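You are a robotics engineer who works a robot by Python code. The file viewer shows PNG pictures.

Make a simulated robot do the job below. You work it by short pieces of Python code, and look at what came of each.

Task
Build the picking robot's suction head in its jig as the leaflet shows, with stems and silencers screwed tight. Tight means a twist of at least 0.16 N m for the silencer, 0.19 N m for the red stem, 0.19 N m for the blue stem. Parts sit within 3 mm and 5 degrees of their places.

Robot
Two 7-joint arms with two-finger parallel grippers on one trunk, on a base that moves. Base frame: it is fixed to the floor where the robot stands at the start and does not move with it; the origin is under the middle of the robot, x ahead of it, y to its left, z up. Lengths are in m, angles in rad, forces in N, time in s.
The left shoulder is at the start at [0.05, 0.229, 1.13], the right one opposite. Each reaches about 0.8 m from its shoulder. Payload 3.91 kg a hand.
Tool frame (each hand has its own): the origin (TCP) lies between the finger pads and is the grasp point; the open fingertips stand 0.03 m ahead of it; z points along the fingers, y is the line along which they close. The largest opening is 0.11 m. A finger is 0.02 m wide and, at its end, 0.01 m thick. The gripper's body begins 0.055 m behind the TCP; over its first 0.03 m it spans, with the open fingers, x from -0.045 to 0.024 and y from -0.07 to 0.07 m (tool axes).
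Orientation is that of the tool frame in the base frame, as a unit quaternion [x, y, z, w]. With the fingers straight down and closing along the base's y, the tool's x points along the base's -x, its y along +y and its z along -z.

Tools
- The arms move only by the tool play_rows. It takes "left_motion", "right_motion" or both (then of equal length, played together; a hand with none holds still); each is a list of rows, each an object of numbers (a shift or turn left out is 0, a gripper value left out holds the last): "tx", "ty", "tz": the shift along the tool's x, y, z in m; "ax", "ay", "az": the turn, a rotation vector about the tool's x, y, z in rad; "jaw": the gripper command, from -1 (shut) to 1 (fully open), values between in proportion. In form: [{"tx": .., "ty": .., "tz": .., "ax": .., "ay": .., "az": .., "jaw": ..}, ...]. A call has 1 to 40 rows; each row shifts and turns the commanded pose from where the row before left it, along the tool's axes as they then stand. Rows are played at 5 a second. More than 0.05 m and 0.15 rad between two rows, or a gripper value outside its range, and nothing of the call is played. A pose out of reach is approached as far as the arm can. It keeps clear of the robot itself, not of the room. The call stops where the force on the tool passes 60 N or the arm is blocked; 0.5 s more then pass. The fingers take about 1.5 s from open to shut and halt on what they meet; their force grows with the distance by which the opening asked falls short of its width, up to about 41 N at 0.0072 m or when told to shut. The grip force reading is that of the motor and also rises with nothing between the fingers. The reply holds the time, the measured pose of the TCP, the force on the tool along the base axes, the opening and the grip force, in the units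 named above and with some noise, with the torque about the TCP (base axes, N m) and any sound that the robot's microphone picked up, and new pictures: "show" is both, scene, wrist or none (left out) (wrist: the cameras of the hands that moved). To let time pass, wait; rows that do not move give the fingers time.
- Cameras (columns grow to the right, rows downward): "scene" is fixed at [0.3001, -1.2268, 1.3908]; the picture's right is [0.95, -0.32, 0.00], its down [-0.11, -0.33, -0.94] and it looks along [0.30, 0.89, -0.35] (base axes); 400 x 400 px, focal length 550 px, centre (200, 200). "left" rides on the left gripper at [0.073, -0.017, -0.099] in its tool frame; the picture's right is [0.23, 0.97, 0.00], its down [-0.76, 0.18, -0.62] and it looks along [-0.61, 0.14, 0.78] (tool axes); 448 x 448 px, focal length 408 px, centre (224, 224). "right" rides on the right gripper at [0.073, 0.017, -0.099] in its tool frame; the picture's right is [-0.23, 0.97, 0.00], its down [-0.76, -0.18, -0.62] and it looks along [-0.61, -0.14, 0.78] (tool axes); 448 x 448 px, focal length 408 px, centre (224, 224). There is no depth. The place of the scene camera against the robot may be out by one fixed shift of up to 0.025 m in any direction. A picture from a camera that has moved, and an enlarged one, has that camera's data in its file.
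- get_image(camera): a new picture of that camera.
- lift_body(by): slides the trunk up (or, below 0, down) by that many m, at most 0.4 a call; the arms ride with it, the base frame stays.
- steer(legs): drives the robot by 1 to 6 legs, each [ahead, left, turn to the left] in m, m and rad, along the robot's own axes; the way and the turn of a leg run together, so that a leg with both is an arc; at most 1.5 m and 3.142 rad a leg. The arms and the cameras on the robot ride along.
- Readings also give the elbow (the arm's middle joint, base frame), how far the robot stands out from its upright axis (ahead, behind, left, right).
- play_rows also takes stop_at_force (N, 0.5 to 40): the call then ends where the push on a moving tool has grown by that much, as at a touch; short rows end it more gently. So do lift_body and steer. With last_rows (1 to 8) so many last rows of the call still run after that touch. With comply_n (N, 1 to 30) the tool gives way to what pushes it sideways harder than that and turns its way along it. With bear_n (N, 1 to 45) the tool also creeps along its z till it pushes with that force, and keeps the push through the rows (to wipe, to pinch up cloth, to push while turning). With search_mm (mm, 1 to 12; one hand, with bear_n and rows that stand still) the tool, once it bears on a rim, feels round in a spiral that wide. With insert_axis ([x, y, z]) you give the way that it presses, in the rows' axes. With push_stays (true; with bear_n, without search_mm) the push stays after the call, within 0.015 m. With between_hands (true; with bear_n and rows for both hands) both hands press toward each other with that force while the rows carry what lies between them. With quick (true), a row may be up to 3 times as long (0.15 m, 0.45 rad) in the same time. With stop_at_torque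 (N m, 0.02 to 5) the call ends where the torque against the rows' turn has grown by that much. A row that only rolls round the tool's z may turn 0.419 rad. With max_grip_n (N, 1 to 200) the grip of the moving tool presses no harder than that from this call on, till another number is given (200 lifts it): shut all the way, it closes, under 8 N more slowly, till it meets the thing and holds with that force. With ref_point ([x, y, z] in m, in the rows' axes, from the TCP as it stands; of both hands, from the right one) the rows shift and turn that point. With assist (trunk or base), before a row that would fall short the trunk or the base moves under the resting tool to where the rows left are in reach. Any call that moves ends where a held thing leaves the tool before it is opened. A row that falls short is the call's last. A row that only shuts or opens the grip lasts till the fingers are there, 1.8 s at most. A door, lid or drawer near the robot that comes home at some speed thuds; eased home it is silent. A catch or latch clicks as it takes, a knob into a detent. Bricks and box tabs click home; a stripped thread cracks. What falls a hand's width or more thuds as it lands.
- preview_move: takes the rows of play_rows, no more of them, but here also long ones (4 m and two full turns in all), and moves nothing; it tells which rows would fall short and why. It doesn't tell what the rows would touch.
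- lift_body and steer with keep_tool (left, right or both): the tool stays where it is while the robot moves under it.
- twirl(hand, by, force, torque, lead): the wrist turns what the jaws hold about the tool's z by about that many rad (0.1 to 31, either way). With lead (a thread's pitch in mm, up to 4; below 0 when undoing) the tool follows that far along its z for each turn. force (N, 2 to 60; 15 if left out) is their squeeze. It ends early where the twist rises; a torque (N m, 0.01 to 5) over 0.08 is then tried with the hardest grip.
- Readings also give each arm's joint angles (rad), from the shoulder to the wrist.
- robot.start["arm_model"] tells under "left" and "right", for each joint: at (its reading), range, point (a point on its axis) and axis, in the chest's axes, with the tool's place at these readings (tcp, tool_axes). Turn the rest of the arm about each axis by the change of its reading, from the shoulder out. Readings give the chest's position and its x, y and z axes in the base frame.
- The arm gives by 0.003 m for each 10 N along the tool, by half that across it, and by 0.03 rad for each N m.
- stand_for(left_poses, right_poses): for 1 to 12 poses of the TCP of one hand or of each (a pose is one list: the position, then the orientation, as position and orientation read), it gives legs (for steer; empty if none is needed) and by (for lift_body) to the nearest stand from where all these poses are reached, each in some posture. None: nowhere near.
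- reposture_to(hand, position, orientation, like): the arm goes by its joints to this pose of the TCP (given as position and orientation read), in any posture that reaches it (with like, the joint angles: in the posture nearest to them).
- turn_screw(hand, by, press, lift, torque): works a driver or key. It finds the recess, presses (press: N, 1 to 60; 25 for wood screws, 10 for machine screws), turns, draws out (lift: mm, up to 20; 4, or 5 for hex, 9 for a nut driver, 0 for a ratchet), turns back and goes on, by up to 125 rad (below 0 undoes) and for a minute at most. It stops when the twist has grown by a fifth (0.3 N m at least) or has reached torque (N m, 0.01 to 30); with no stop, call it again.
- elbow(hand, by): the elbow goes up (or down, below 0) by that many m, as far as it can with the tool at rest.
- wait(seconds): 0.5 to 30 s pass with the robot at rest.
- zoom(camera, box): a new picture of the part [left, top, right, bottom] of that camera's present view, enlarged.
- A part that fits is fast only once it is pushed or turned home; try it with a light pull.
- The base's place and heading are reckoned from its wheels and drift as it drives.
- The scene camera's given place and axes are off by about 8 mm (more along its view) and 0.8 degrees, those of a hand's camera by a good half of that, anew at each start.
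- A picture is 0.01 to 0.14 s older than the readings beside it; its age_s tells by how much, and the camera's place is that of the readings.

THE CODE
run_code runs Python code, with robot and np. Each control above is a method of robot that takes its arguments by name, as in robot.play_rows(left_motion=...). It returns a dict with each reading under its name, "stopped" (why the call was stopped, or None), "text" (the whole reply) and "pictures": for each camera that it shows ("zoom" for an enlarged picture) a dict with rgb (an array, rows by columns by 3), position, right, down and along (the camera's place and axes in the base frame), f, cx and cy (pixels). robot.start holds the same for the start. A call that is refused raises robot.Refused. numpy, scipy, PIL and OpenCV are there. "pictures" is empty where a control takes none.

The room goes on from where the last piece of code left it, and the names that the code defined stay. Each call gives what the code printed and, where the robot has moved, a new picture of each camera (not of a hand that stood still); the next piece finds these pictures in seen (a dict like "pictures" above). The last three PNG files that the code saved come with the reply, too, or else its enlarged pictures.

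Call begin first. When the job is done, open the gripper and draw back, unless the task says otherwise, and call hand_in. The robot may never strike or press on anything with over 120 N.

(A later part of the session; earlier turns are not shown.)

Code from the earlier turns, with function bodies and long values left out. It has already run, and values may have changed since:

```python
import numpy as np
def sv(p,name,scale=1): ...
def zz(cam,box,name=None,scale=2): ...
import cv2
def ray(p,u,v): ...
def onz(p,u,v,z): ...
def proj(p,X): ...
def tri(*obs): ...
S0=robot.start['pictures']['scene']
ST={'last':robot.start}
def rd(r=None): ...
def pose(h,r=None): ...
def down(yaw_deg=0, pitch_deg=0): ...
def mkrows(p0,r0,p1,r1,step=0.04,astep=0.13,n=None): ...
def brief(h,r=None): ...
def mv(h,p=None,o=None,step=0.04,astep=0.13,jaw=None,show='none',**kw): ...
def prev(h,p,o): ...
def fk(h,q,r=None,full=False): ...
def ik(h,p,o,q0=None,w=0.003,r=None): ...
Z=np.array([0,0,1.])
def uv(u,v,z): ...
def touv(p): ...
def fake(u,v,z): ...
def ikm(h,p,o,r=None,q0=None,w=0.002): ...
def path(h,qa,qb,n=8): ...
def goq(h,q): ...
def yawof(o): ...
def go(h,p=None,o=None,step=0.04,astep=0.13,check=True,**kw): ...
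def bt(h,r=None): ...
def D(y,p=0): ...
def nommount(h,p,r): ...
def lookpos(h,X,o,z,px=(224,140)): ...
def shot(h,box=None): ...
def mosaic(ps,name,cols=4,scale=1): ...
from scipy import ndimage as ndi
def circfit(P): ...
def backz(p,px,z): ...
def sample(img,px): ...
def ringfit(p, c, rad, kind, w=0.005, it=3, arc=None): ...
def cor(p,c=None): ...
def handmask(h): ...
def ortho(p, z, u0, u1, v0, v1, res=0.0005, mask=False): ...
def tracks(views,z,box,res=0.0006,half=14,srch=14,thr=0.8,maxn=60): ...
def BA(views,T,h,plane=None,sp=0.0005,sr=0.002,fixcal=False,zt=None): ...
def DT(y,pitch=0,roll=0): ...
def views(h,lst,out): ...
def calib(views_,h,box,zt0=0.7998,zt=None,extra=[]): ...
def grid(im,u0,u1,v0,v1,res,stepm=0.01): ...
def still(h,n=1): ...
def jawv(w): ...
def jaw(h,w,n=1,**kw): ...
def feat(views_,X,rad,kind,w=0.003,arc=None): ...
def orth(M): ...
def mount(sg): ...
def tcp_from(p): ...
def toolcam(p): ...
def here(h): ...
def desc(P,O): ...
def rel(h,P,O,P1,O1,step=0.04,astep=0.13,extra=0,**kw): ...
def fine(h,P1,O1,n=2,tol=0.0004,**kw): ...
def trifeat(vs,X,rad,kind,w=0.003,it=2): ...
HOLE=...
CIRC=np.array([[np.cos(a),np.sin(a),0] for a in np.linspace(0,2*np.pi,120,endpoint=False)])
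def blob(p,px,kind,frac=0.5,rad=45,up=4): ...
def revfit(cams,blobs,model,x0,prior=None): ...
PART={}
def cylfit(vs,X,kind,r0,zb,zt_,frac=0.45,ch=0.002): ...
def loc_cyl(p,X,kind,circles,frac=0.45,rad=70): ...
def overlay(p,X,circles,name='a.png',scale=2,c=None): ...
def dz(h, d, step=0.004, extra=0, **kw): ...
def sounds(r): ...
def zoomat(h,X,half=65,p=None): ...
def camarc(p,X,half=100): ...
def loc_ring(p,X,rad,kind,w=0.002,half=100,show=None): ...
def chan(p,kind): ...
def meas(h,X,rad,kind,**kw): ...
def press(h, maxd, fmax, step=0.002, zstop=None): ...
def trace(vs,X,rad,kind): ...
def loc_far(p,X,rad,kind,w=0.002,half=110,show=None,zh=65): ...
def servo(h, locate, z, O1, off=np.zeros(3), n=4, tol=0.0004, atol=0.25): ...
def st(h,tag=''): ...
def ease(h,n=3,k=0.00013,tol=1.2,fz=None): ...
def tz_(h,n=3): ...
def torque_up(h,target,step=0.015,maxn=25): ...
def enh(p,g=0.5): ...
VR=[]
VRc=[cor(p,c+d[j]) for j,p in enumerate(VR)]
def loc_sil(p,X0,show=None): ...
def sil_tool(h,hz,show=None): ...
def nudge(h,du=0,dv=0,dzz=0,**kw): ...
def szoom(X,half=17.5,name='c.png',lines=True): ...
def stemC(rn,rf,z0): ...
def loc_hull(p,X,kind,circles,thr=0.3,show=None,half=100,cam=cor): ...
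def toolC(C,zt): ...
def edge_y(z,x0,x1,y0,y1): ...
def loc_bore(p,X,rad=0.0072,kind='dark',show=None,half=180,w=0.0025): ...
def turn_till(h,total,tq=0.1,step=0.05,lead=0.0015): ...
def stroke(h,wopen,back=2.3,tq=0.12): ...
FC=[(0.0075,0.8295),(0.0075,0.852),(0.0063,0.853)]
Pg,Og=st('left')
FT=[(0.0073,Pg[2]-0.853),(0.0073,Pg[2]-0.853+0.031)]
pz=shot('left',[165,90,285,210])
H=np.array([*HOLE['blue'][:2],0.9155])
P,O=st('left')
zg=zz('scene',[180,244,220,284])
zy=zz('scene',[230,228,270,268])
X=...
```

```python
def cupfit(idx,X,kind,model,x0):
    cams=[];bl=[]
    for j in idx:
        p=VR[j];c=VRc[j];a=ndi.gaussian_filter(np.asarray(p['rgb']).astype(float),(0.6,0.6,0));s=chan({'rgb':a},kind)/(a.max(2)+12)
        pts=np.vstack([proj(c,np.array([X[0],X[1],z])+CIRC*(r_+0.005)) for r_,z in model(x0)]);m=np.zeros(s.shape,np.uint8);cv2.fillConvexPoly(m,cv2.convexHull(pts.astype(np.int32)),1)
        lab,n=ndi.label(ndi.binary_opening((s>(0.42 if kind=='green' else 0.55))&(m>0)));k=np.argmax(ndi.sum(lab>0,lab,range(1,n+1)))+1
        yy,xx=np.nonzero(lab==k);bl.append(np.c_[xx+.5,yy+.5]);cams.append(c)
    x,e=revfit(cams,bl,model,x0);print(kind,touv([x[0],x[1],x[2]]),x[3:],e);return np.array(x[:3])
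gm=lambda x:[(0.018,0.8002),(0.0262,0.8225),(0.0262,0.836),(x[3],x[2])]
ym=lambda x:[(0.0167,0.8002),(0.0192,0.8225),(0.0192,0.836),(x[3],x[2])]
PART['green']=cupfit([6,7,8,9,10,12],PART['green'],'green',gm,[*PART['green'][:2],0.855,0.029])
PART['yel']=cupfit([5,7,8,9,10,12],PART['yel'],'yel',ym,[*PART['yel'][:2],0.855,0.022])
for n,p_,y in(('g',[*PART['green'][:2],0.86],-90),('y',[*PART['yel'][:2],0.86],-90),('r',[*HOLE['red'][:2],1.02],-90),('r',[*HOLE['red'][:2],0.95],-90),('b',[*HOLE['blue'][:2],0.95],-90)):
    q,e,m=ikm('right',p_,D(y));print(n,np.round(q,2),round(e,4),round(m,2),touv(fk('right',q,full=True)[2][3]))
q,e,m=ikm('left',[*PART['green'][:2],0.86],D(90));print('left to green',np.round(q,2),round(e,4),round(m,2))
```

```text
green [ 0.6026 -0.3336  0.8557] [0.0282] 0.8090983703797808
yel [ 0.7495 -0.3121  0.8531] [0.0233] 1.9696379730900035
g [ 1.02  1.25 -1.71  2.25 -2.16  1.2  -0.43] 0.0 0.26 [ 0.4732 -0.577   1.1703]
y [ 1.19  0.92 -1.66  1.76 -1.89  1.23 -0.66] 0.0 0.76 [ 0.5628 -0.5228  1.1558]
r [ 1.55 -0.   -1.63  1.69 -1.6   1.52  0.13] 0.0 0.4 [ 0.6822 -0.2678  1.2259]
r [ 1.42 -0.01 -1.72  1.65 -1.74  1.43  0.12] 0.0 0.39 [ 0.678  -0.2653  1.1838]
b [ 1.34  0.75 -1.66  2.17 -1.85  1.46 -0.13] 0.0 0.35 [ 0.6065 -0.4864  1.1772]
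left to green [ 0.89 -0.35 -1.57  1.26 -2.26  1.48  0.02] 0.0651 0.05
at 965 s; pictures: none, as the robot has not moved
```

```python
GC=[(0.018,0.8002),(0.0262,0.8225),(0.0262,0.836),(0.0287,0.8555)]
X=PART['green']
go('right',[X[0],X[1],1.0],D(-90),jaw=jawv(0.08));go('right',[X[0],X[1],0.905],D(-90));print(ST['last']['right_joint angles'])
P,O,p,X=servo('right',lambda p:loc_hull(p,PART['green'],'green',GC,0.42,'a.png',half=120),0.90,D(-90),n=3,tol=0.0006,atol=0.35)
```

```text
[1.248, 1.297, -1.826, 2.342, -2.042, 1.243, -0.426]
  hull dr 0.43 rms 0.7 servo [ 0.6015 -0.3349  0.8557] e(tool) [0.3  0.79] dz -3.9 ang [ 0.17 -0.33  0.27]
  hull dr -0.17 rms 0.6 servo [ 0.6027 -0.3337  0.8557] e(tool) [ 0.53 -0.19] dz 1.0 ang [-0.39 -0.16  0.24]
  hull dr 0.44 rms 0.7 servo [ 0.6012 -0.3339  0.8557] e(tool) [-2.09 -0.56] dz -1.4 ang [-0.23  0.39 -0.31]
  hull dr -0.02 rms 0.7 servo [ 0.6027 -0.3337  0.8557] e(tool) [ 0.59 -0.28] dz 2.0 ang [ 0.18 -0.2  -0.01]
at 971 s; pictures: scene, right, a.png
```

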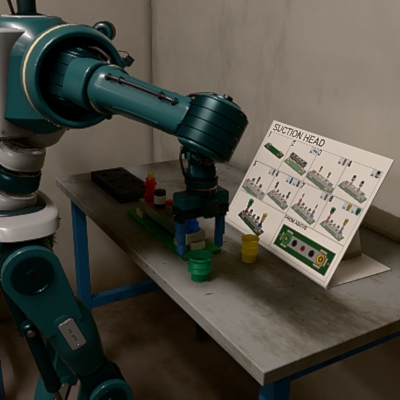

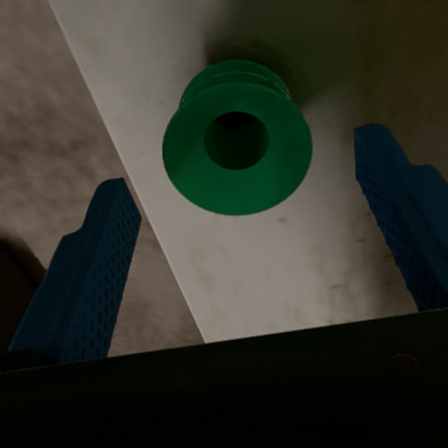

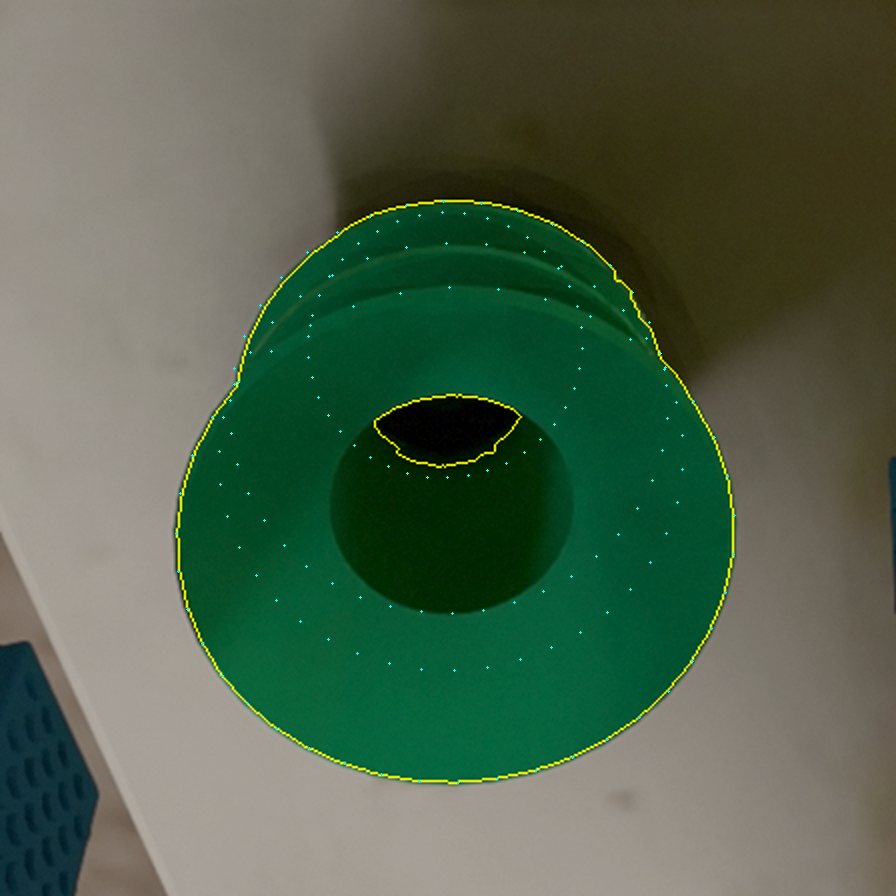

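```python
r=dz('right',P[2]-0.860,0.004,extra=2);P,O=st('right')
for i in range(3):
    P,O,p=here('right');X=loc_hull(p,PART['green'],'green',GC,0.42,None,half=135);e=O.inv().apply(X-P);print(e)
    if np.linalg.norm(e[:2])<0.0007 or i==2: break
    rd(robot.play_rows(right_motion=[{'tx':float(e[0]*0.7),'ty':float(e[1]*0.7)},{},{}]))
r=jaw('right',0,2,max_grip_n=25);Pg,Og=st('right')
r=dz('right',-0.03,0.006,extra=2);P,O=st('right')
p=shot('right');Xt=loc_hull(p,np.array([0,0,0.]),'green',toolC(GC,Pg[2]),0.42,'a.png',half=135,cam=toolcam);print(Xt)
sv({'rgb':enh(zz('scene',[170,218,230,278]),0.7)},'b.png',2)
```

```text
uvz [ 0.603  -0.3335  0.8615] ypr [270.    -0.19  -0.19] zr 0.8613 F [ 0.5  0.6 -0.4] T [ 0.02 -0.01 -0.06] 0.0799 0.1
  hull dr 0.30 rms 0.6[-0.0003  0.      0.0058]
 uvz [ 0.603  -0.3335  0.8615] ypr [269.99  -0.18  -0.19] zr 0.8613 F [ 1.   0.  -0.9] T [-0.01  0.   -0.03] 0.0564 24.0
 uvz [ 0.6015 -0.3332  0.8919] ypr [269.94  -0.09  -0.13] zr 0.8912 F [-0.3 -0.3 -0.4] T [ 0.03 -0.01  0.01] 0.0564 23.5
  hull dr 0.18 rms 1.3[-0.0002 -0.      0.    ]
at 977 s; pictures: scene, right, a.png, b.png
```

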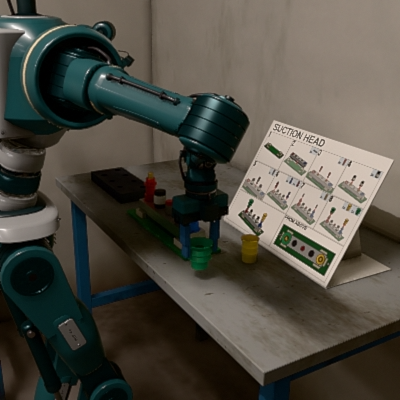

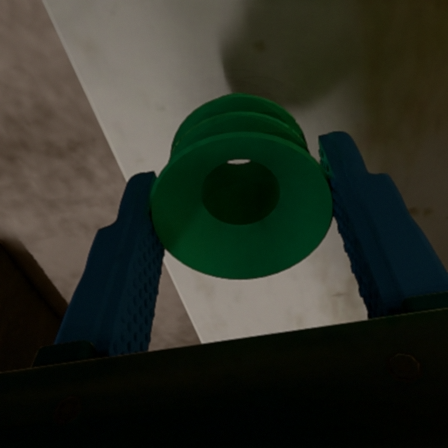

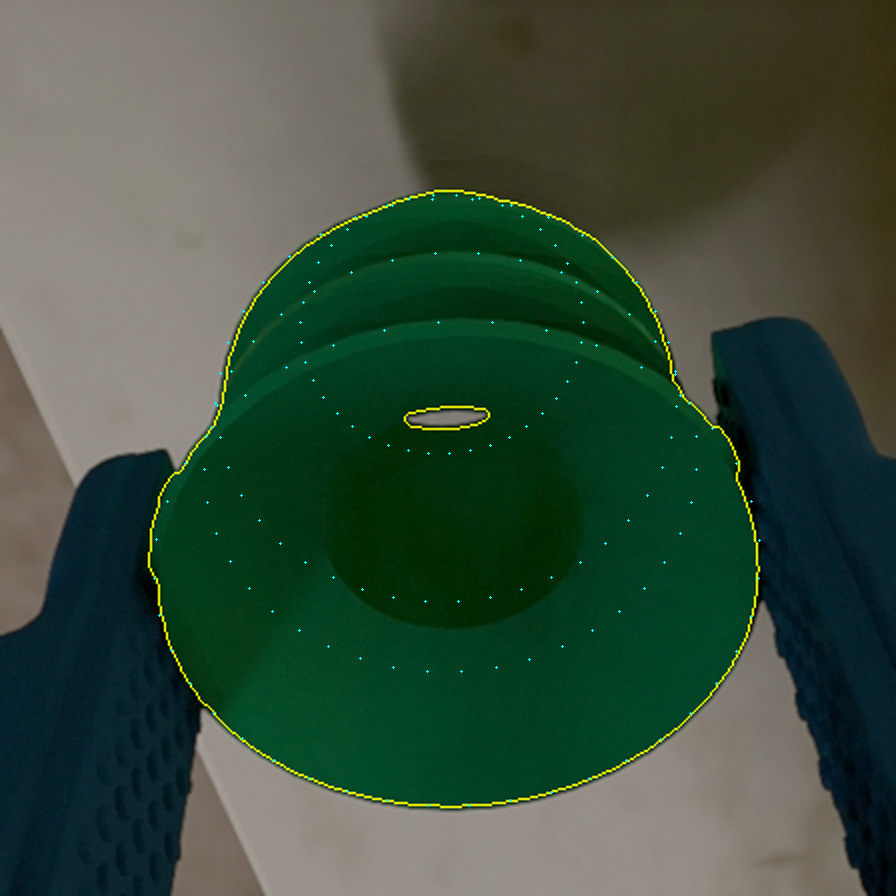

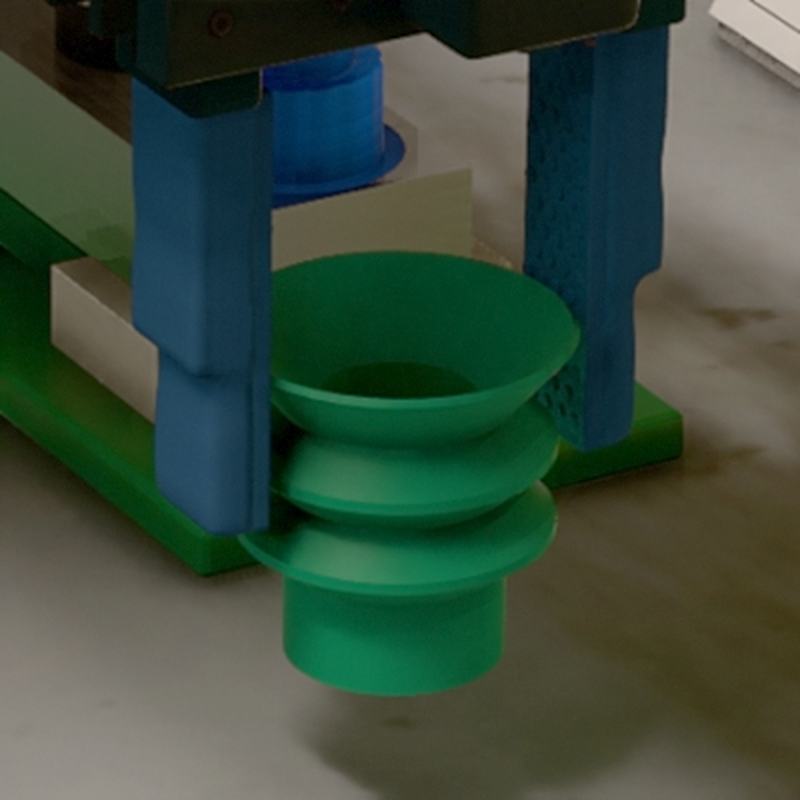

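```python
H=HOLE['red']
go('right',[P[0],P[1],1.035],D(-90),step=0.025);go('right',[H[0],H[1],1.035],D(-90),step=0.025);go('right',[H[0],H[1],1.005],D(-90),step=0.01)
P,O,p,X=servo('right',lambda p:loc_ring(p,H-Z*0.0015,0.020,'red',0.002,70,'a.png'),1.0,D(-90),off=np.array([0.0005,0,0]),n=3,tol=0.0006,atol=0.35)
szoom(H+Z*0.095,25,'b.png');print(touv(ST['last']['right_elbow']))
```

```text
ring r 0.0205 sd 0.00003 n 70 servo [0.6613 0.0333 0.8505] e(tool) [-2.03 -0.48] dz -7.3 ang [-0.33  0.17 -0.53]
  ring r 0.0204 sd 0.00003 n 70 servo [0.6625 0.0333 0.8505] e(tool) [1.17 0.07] dz 1.3 ang [ 0.18 -0.01  0.13]
  ring r 0.0205 sd 0.00003 n 70 servo [0.6618 0.0338 0.8505] e(tool) [-0.26  0.46] dz -0.6 ang [ 0.15 -0.03  0.13]
[ 0.679  -0.2663  1.2162]
at 984 s; pictures: scene, right, a.png, b.png
```

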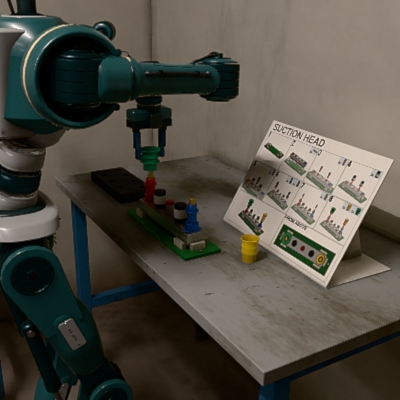

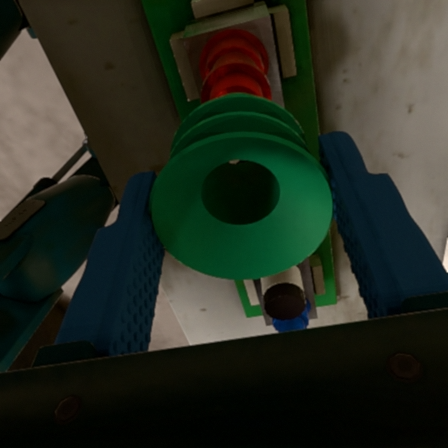

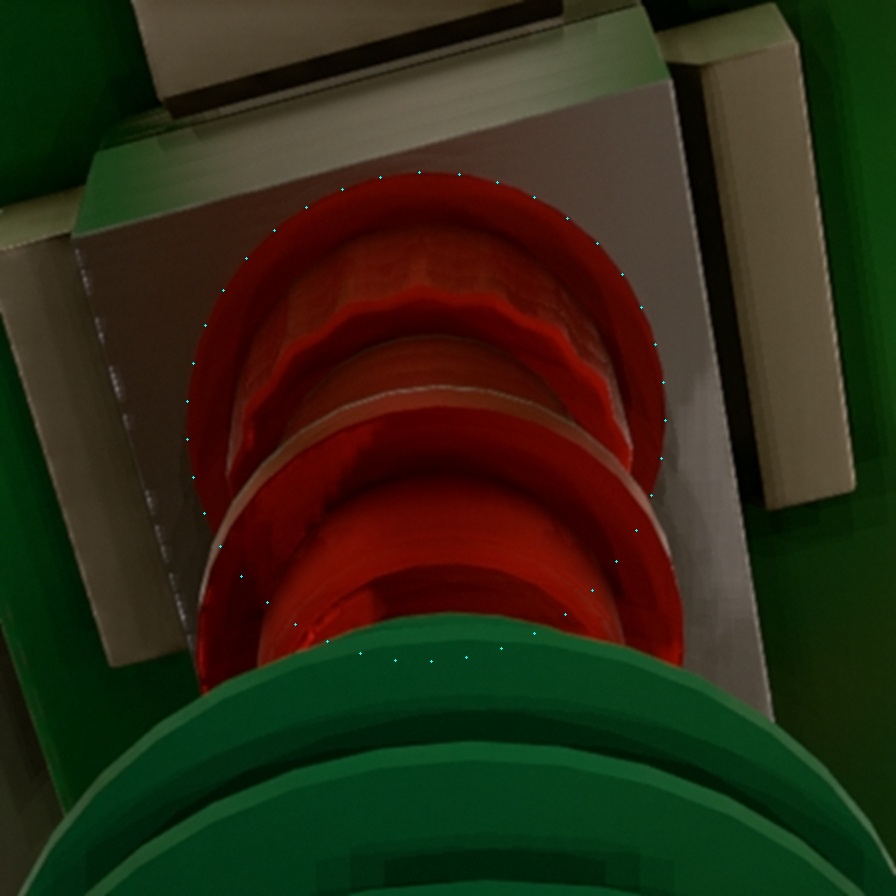

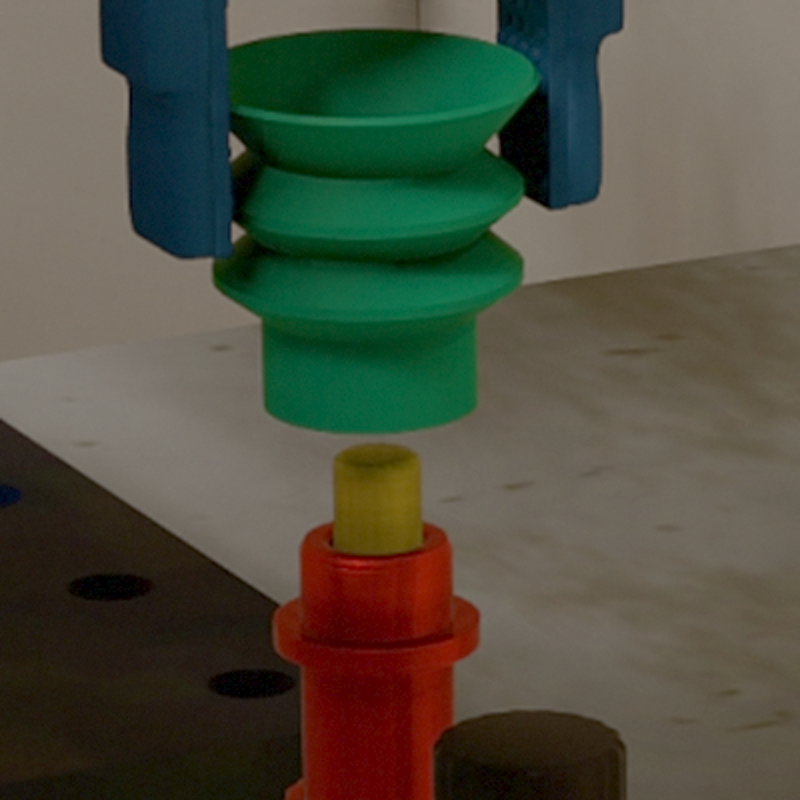

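```python
nudge('right',0.0004,-0.0009,-0.004)
r=dz('right',0.016,0.002,stop_at_force=3);P,O=st('right')
szoom(H+Z*0.075,17,'b.png');meas('right',H-Z*0.0015,0.020,'red',w=0.002,half=60)
```

```text
uvz [0.6605 0.0331 0.9804] ypr [269.92  -0.04  -0.02] zr 0.9799 F [-0.1 -0.3 -2. ] T [ 0.01 -0.02  0.  ] 0.0564 22.9
  ring r 0.0207 sd 0.00062 n 59 world [0.6632 0.0298 0.8505] rel [   2.75   -3.29 -129.85] tool [ -3.2    2.79 129.86] uvz [0.6605 0.0331 0.9804] ypr [269.92  -0.04  -0.02]
at 986 s; pictures: scene, right, b.png
```

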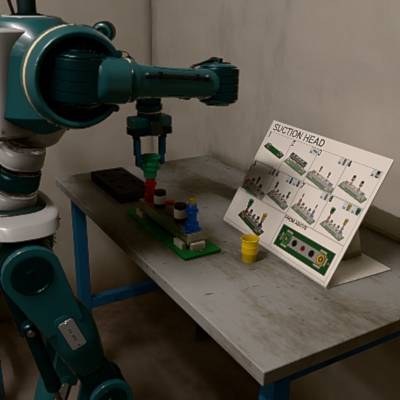

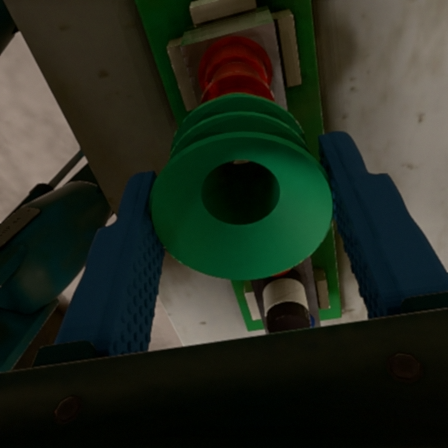

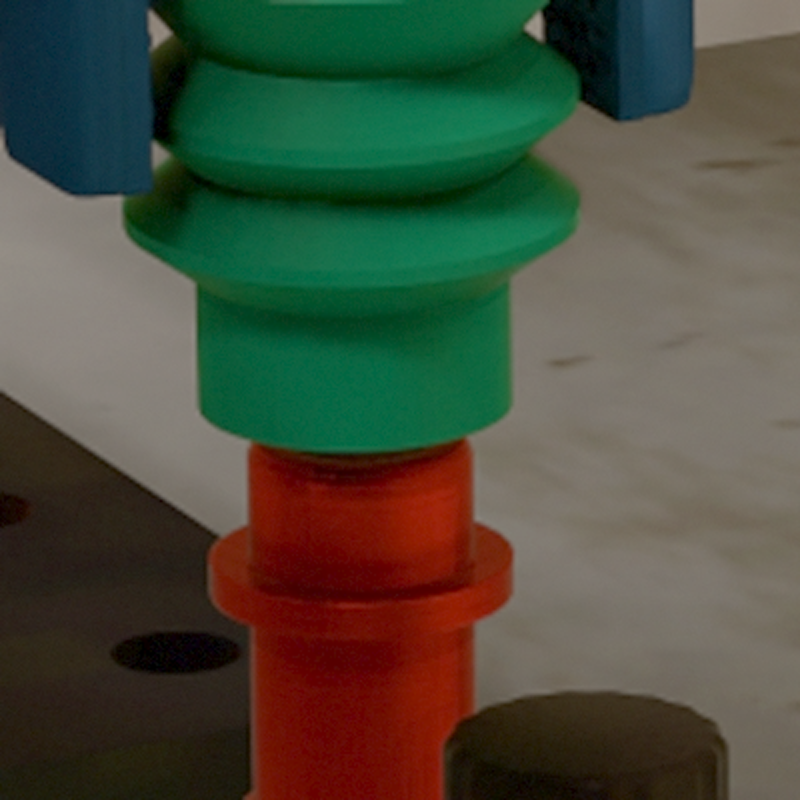

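```python
c,P,O=meas('right',uv(0.6615,0.0335,0.8505),0.0203,'red',w=0.0012,half=70,show='a.png')
e=touv(c-P);du=float(np.clip(e[0],-0.001,0.001))*0.8;dv=float(np.clip(-(0.00055-0.865*du)/0.502,-0.001,0.001));print(du,dv)
nudge('right',du,dv,0)
r=dz('right',0.016,0.0015,stop_at_force=4);P,O=st('right')
szoom(H+Z*0.075,17,'b.png')
```

```text
ring r 0.0204 sd 0.00003 n 70 world [0.6615 0.0345 0.8505] rel [   1.01    1.36 -129.85] tool [  1.45   1.05 129.85] uvz [0.6605 0.0331 0.9804] ypr [269.92  -0.04  -0.02]
0.0008 0.0002828685258964143
 uvz [0.6623 0.0344 0.964 ] ypr [269.95  -0.05  -0.08] zr 0.9631 F [-0.4  0.5 -0.6] T [-0.02  0.02  0.01] 0.0564 23.4
at 990 s; pictures: scene, right, a.png, b.png
```

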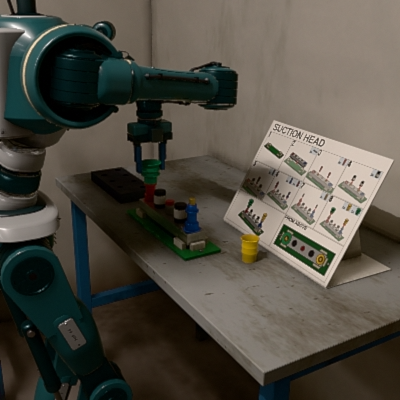

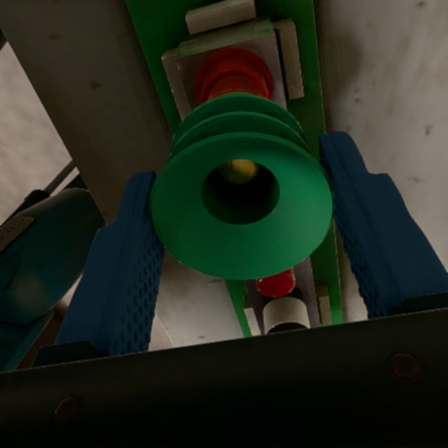

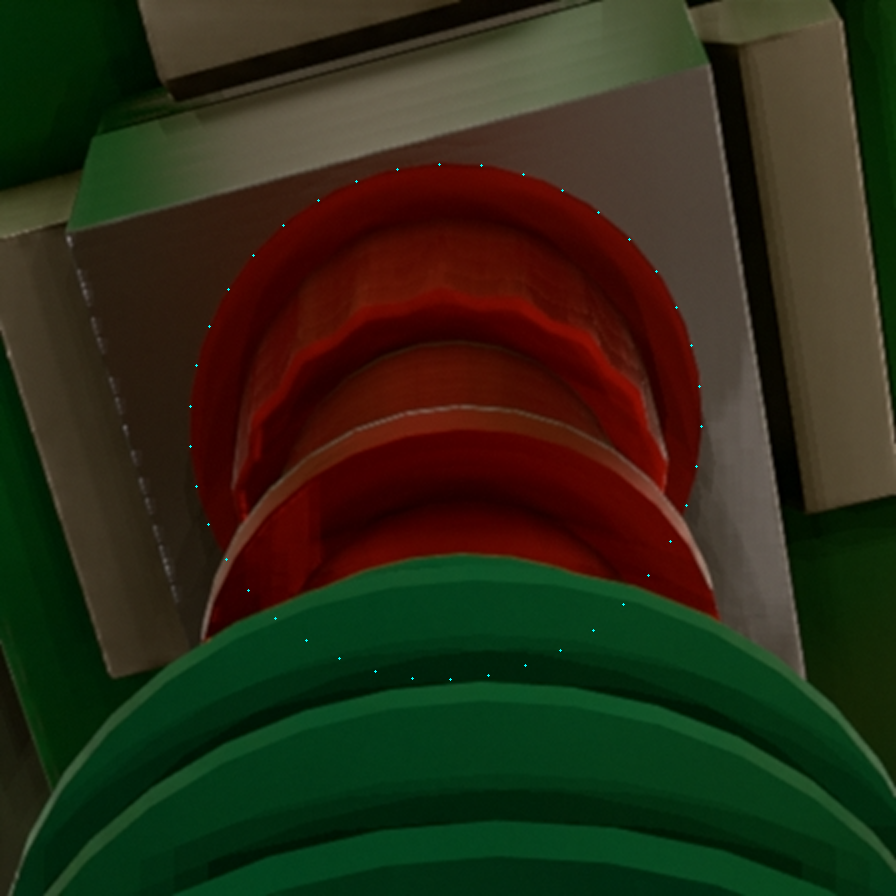

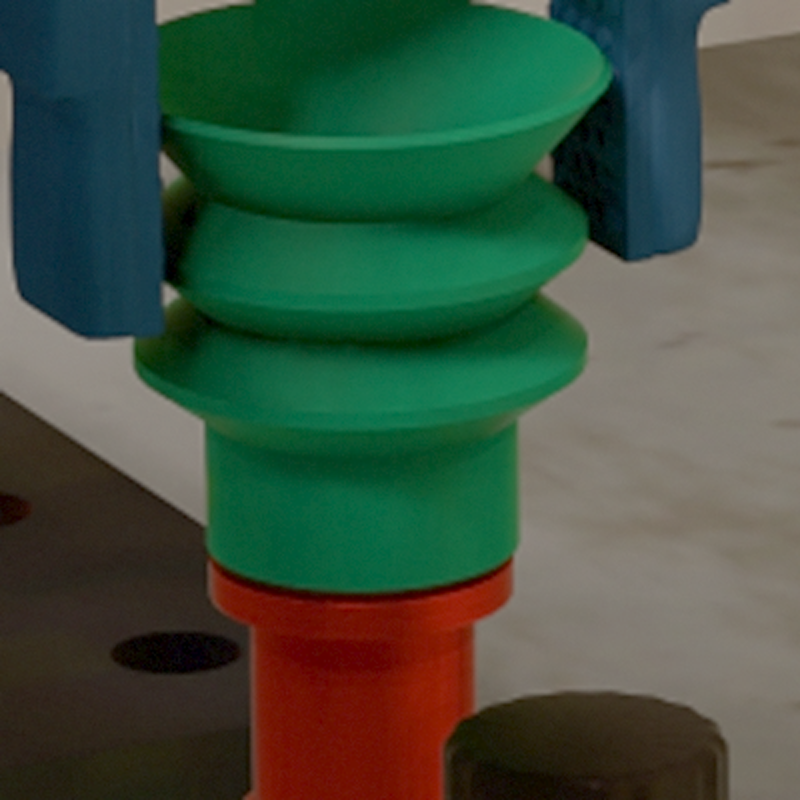

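```python
r=press('right',0.012,14,step=0.0015)
szoom(H+Z*0.075,17,'b.png')
```

```text
cmd 1.5 z 0.9612 F [-0.8 -0.1 -0.1] T [ 0.01 -0.   -0.01] 0.0564
  cmd 3.0 z 0.9611 F [-0.1 -0.1  3. ] T [-0.05  0.07  0.03] 0.0564
  cmd 4.5 z 0.9611 F [-0.  -1.1  4.3] T [-0.05  0.12  0.  ] 0.0564
  > heard: snap
  cmd 6.0 z 0.9611 F [-1.3 -1.1 10.3] T [-0.07  0.14 -0.05] 0.0564
  cmd 7.5 z 0.9611 F [-0.4 -2.  11.8] T [-0.06  0.16 -0.04] 0.0564
  cmd 9.0 z 0.9611 F [-2.8 -3.3 14.7] T [-0.08  0.18 -0.03] 0.0564
at 994 s; pictures: scene, b.png
```

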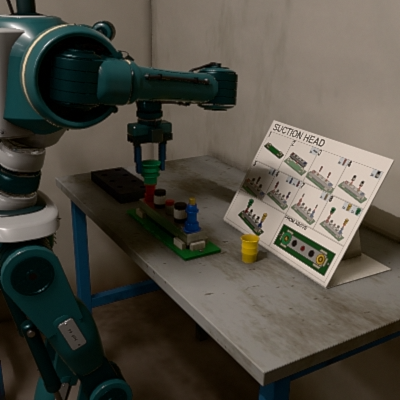

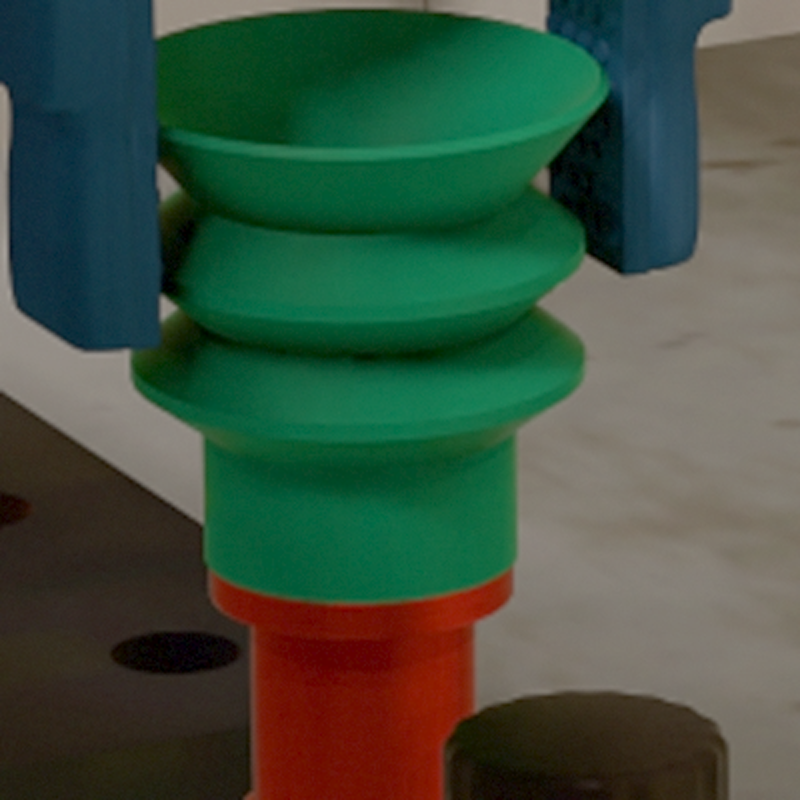

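```python
r=dz('right',-0.0085,0.002,extra=2);st('right')
jaw('right',0.078,1);dz('right',-0.075,0.015)
YC=[(0.0167,0.8002),(0.0192,0.8225),(0.0192,0.836),(0.0222,0.8555)]
X=PART['yel']
go('right',[X[0],X[1],1.035],D(-90),jaw=jawv(0.066));go('right',[X[0],X[1],0.905],D(-90),step=0.025)
P,O,p,X=servo('right',lambda p:loc_hull(p,PART['yel'],'yel',YC,0.55,'a.png',half=110),0.90,D(-90),n=2,tol=0.0007,atol=0.35)
szoom(HOLE['red']+Z*0.075,22,'b.png')
```

```text
uvz [0.6631 0.0329 0.9625] ypr [269.88  -0.08  -0.29] zr 0.9612 F [-0.6  1.2 -6.8] T [ 0.06  0.08 -0.04] 0.0564 23.6
  hull dr 0.06 rms 3.1 servo [ 0.7484 -0.3125  0.8531] e(tool) [-3.19  0.71] dz -2.9 ang [ 0.1   0.34 -0.29]
  hull dr 0.34 rms 3.5 servo [ 0.7481 -0.3127  0.8531] e(tool) [-0.66  0.18] dz -1.8 ang [-0.08 -0.01 -0.09]
at 1003 s; pictures: scene, right, a.png, b.png
```

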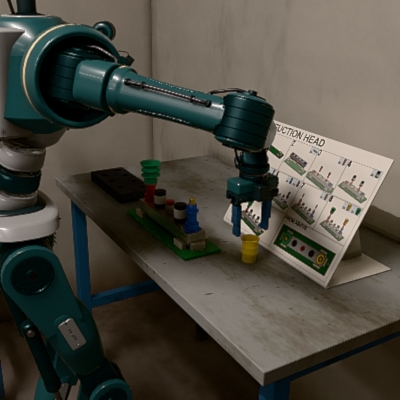

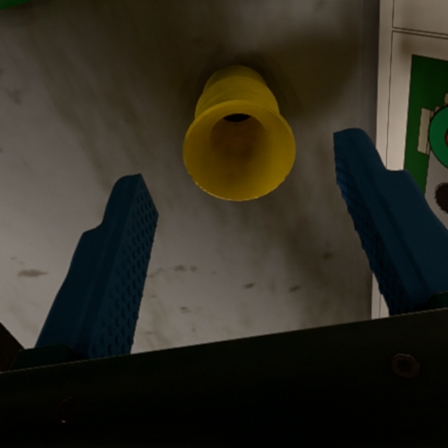

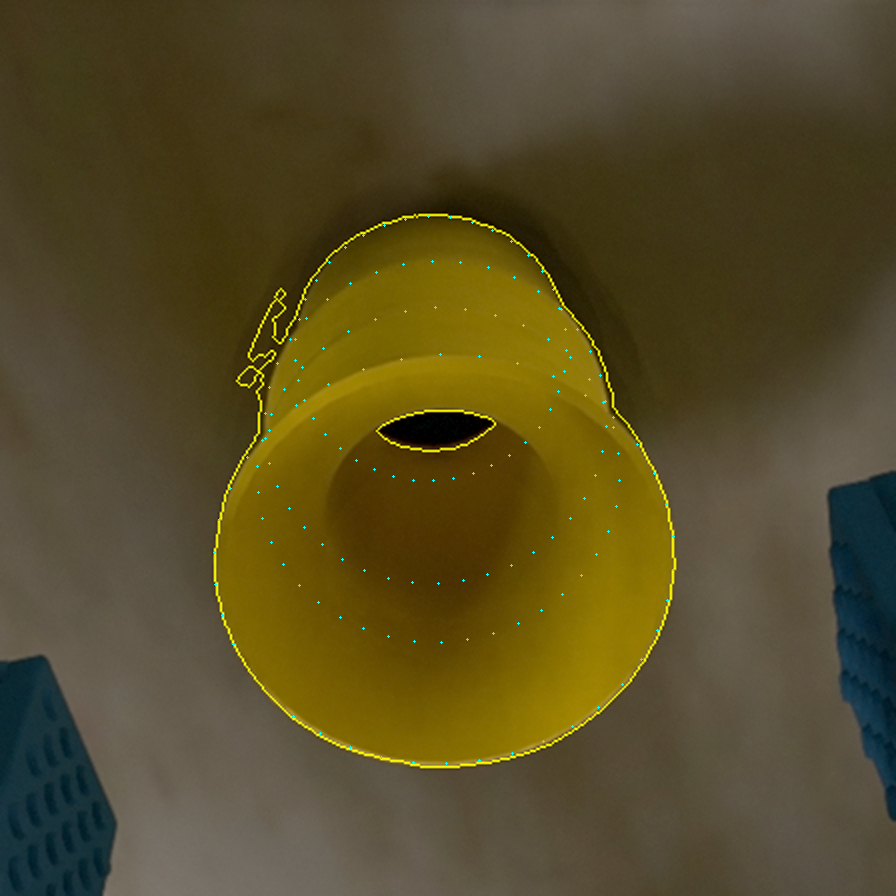

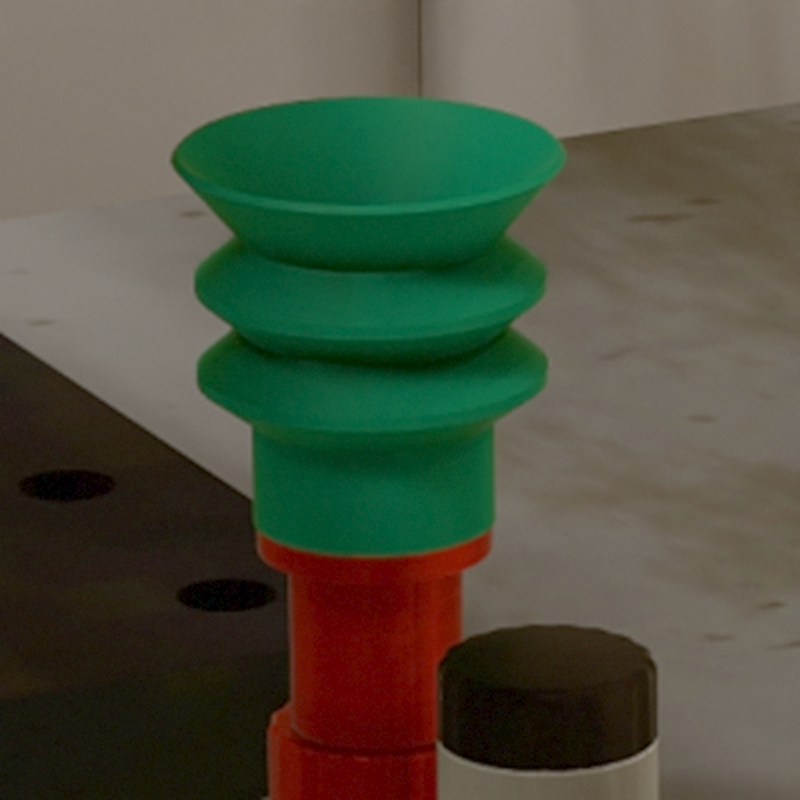

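```python
r=dz('right',P[2]-0.861,0.004,extra=2);P,O=st('right')
for i in range(3):
    P,O,p=here('right');X=loc_hull(p,PART['yel'],'yel',YC,0.6,None,half=120);e=O.inv().apply(X-P);print(e)
    if np.linalg.norm(e[:2])<0.0007 or i==2: break
    rd(robot.play_rows(right_motion=[{'tx':float(e[0]*0.7),'ty':float(e[1]*0.7)},{},{}]))
r=jaw('right',0,2,max_grip_n=25);Pg,Og=st('right')
r=dz('right',-0.05,0.006,extra=2);P,O=st('right')
p=shot('right');Xt=loc_hull(p,np.array([0,0,0.]),'yel',toolC(YC,Pg[2]),0.6,'c.png',half=120,cam=toolcam);print(Xt)
H=HOLE['blue']
go('right',[P[0],P[1],1.025],D(-90),step=0.025);go('right',[H[0],H[1],1.025],D(-90),step=0.025);go('right',[H[0],H[1],1.005],D(-90),step=0.01)
def loc_flange(p):
    return loc_ring(p,uv(0.663,-0.1925,0.8505),0.0203,'blue',0.002,65,'a.png')
P,O,p,X=servo('right',loc_flange,1.0,D(-90),off=np.array([Xt[0]+0.001,Xt[1],0]),n=2,tol=0.0006,atol=0.35)
szoom(H+Z*0.095,25,'b.png')
```

```text
uvz [ 0.748  -0.3132  0.8588] ypr [270.    -0.04  -0.01] zr 0.8586 F [0.5 0.3 0.6] T [-0.03 -0.04 -0.02] 0.0664 0.1
  hull dr -0.16 rms 1.0[0.0003 0.0011 0.0057]
  hull dr -0.00 rms 1.1[-0.0004 -0.0004  0.0063]
 uvz [ 0.7493 -0.3135  0.8599] ypr [269.98  -0.07   0.07] zr 0.8594 F [-0.7  0.1  0.7] T [ 0.04 -0.03  0.01] 0.0418 24.2
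 uvz [ 0.75   -0.3115  0.9097] ypr [270.05   0.08   0.04] zr 0.9104 F [ 0.   0.7 -1.3] T [-0.01 -0.01 -0.03] 0.0418 24.0
  hull dr 0.05 rms 1.9[ 0.0001 -0.0001  0.    ]
  ring r 0.0205 sd 0.00003 n 70 servo [ 0.6632 -0.1919  0.8505] e(tool) [-1.07 -0.14] dz -5.9 ang [0.03 0.01 0.54]
  ring r 0.0205 sd 0.00003 n 70 servo [ 0.6643 -0.1923  0.8505] e(tool) [-1.23 -0.21] dz -0.9 ang [-0.01 -0.01  0.56]
  ring r 0.0205 sd 0.00004 n 70 servo [ 0.6633 -0.1922  0.8505] e(tool) [-0.23  0.57] dz -0.9 ang [-0.05  0.02  0.48]
at 1016 s; pictures: scene, right, c.png, a.png, b.png
```

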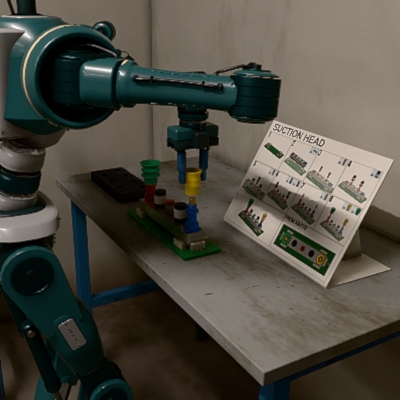

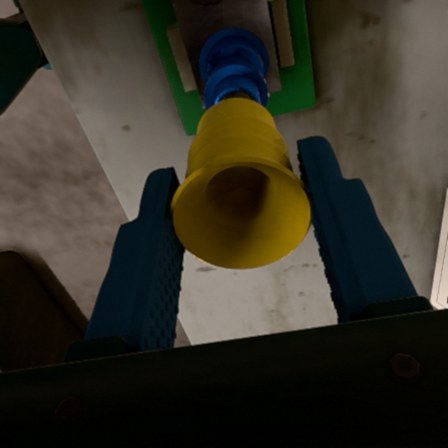

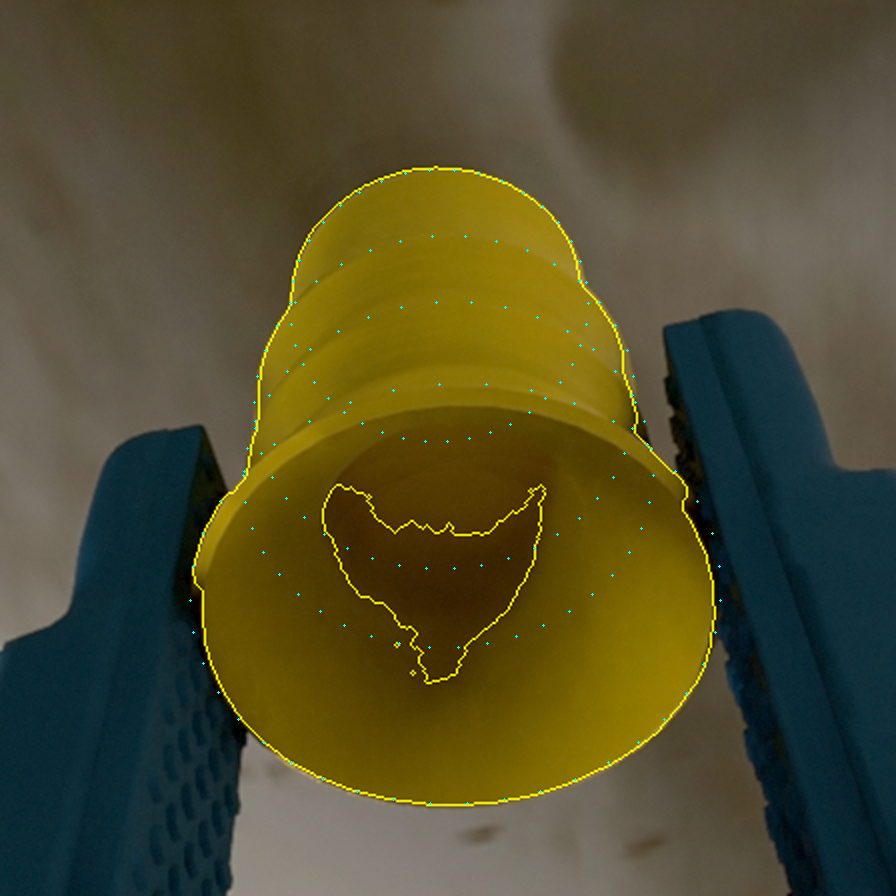

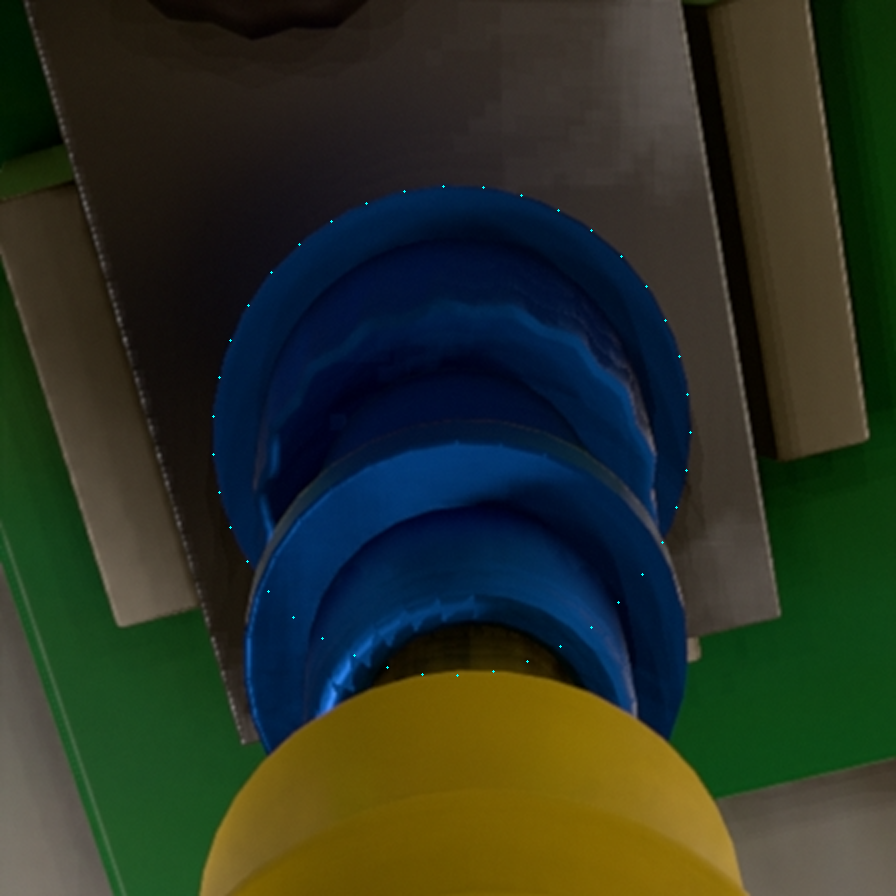

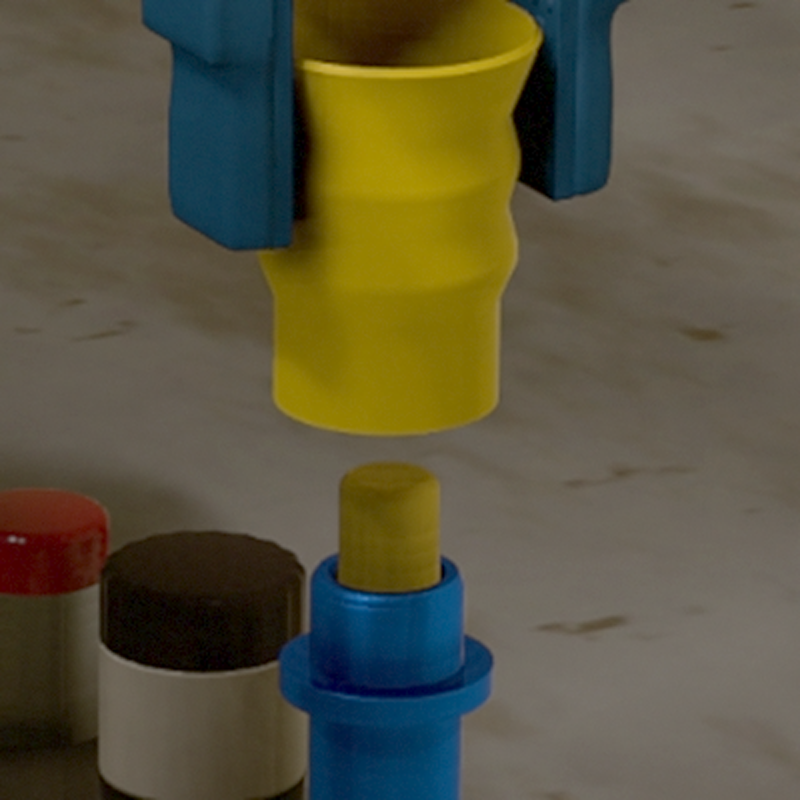

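```python
nudge('right',0.0004,0.0002,-0.004)
r=dz('right',0.018,0.002,stop_at_force=3);P,O=st('right')
szoom(H+Z*0.075,17,'a.png')
if not r['stopped']:
    r=dz('right',0.018,0.0015,stop_at_force=4);P,O=st('right')
szoom(H+Z*0.075,17,'b.png')
```

```text
uvz [ 0.6632 -0.1899  0.979 ] ypr [269.54   0.02   0.03] zr 0.9798 F [-0.3  0.3 -0.9] T [0.01 0.02 0.01] 0.0418 24.1
 uvz [ 0.6626 -0.1935  0.9597] ypr [269.54   0.03  -0.1 ] zr 0.9608 F [-0.  -0.2  0. ] T [-0.01 -0.02 -0.01] 0.0418 24.0
at 1021 s; pictures: scene, right, a.png, b.png
```

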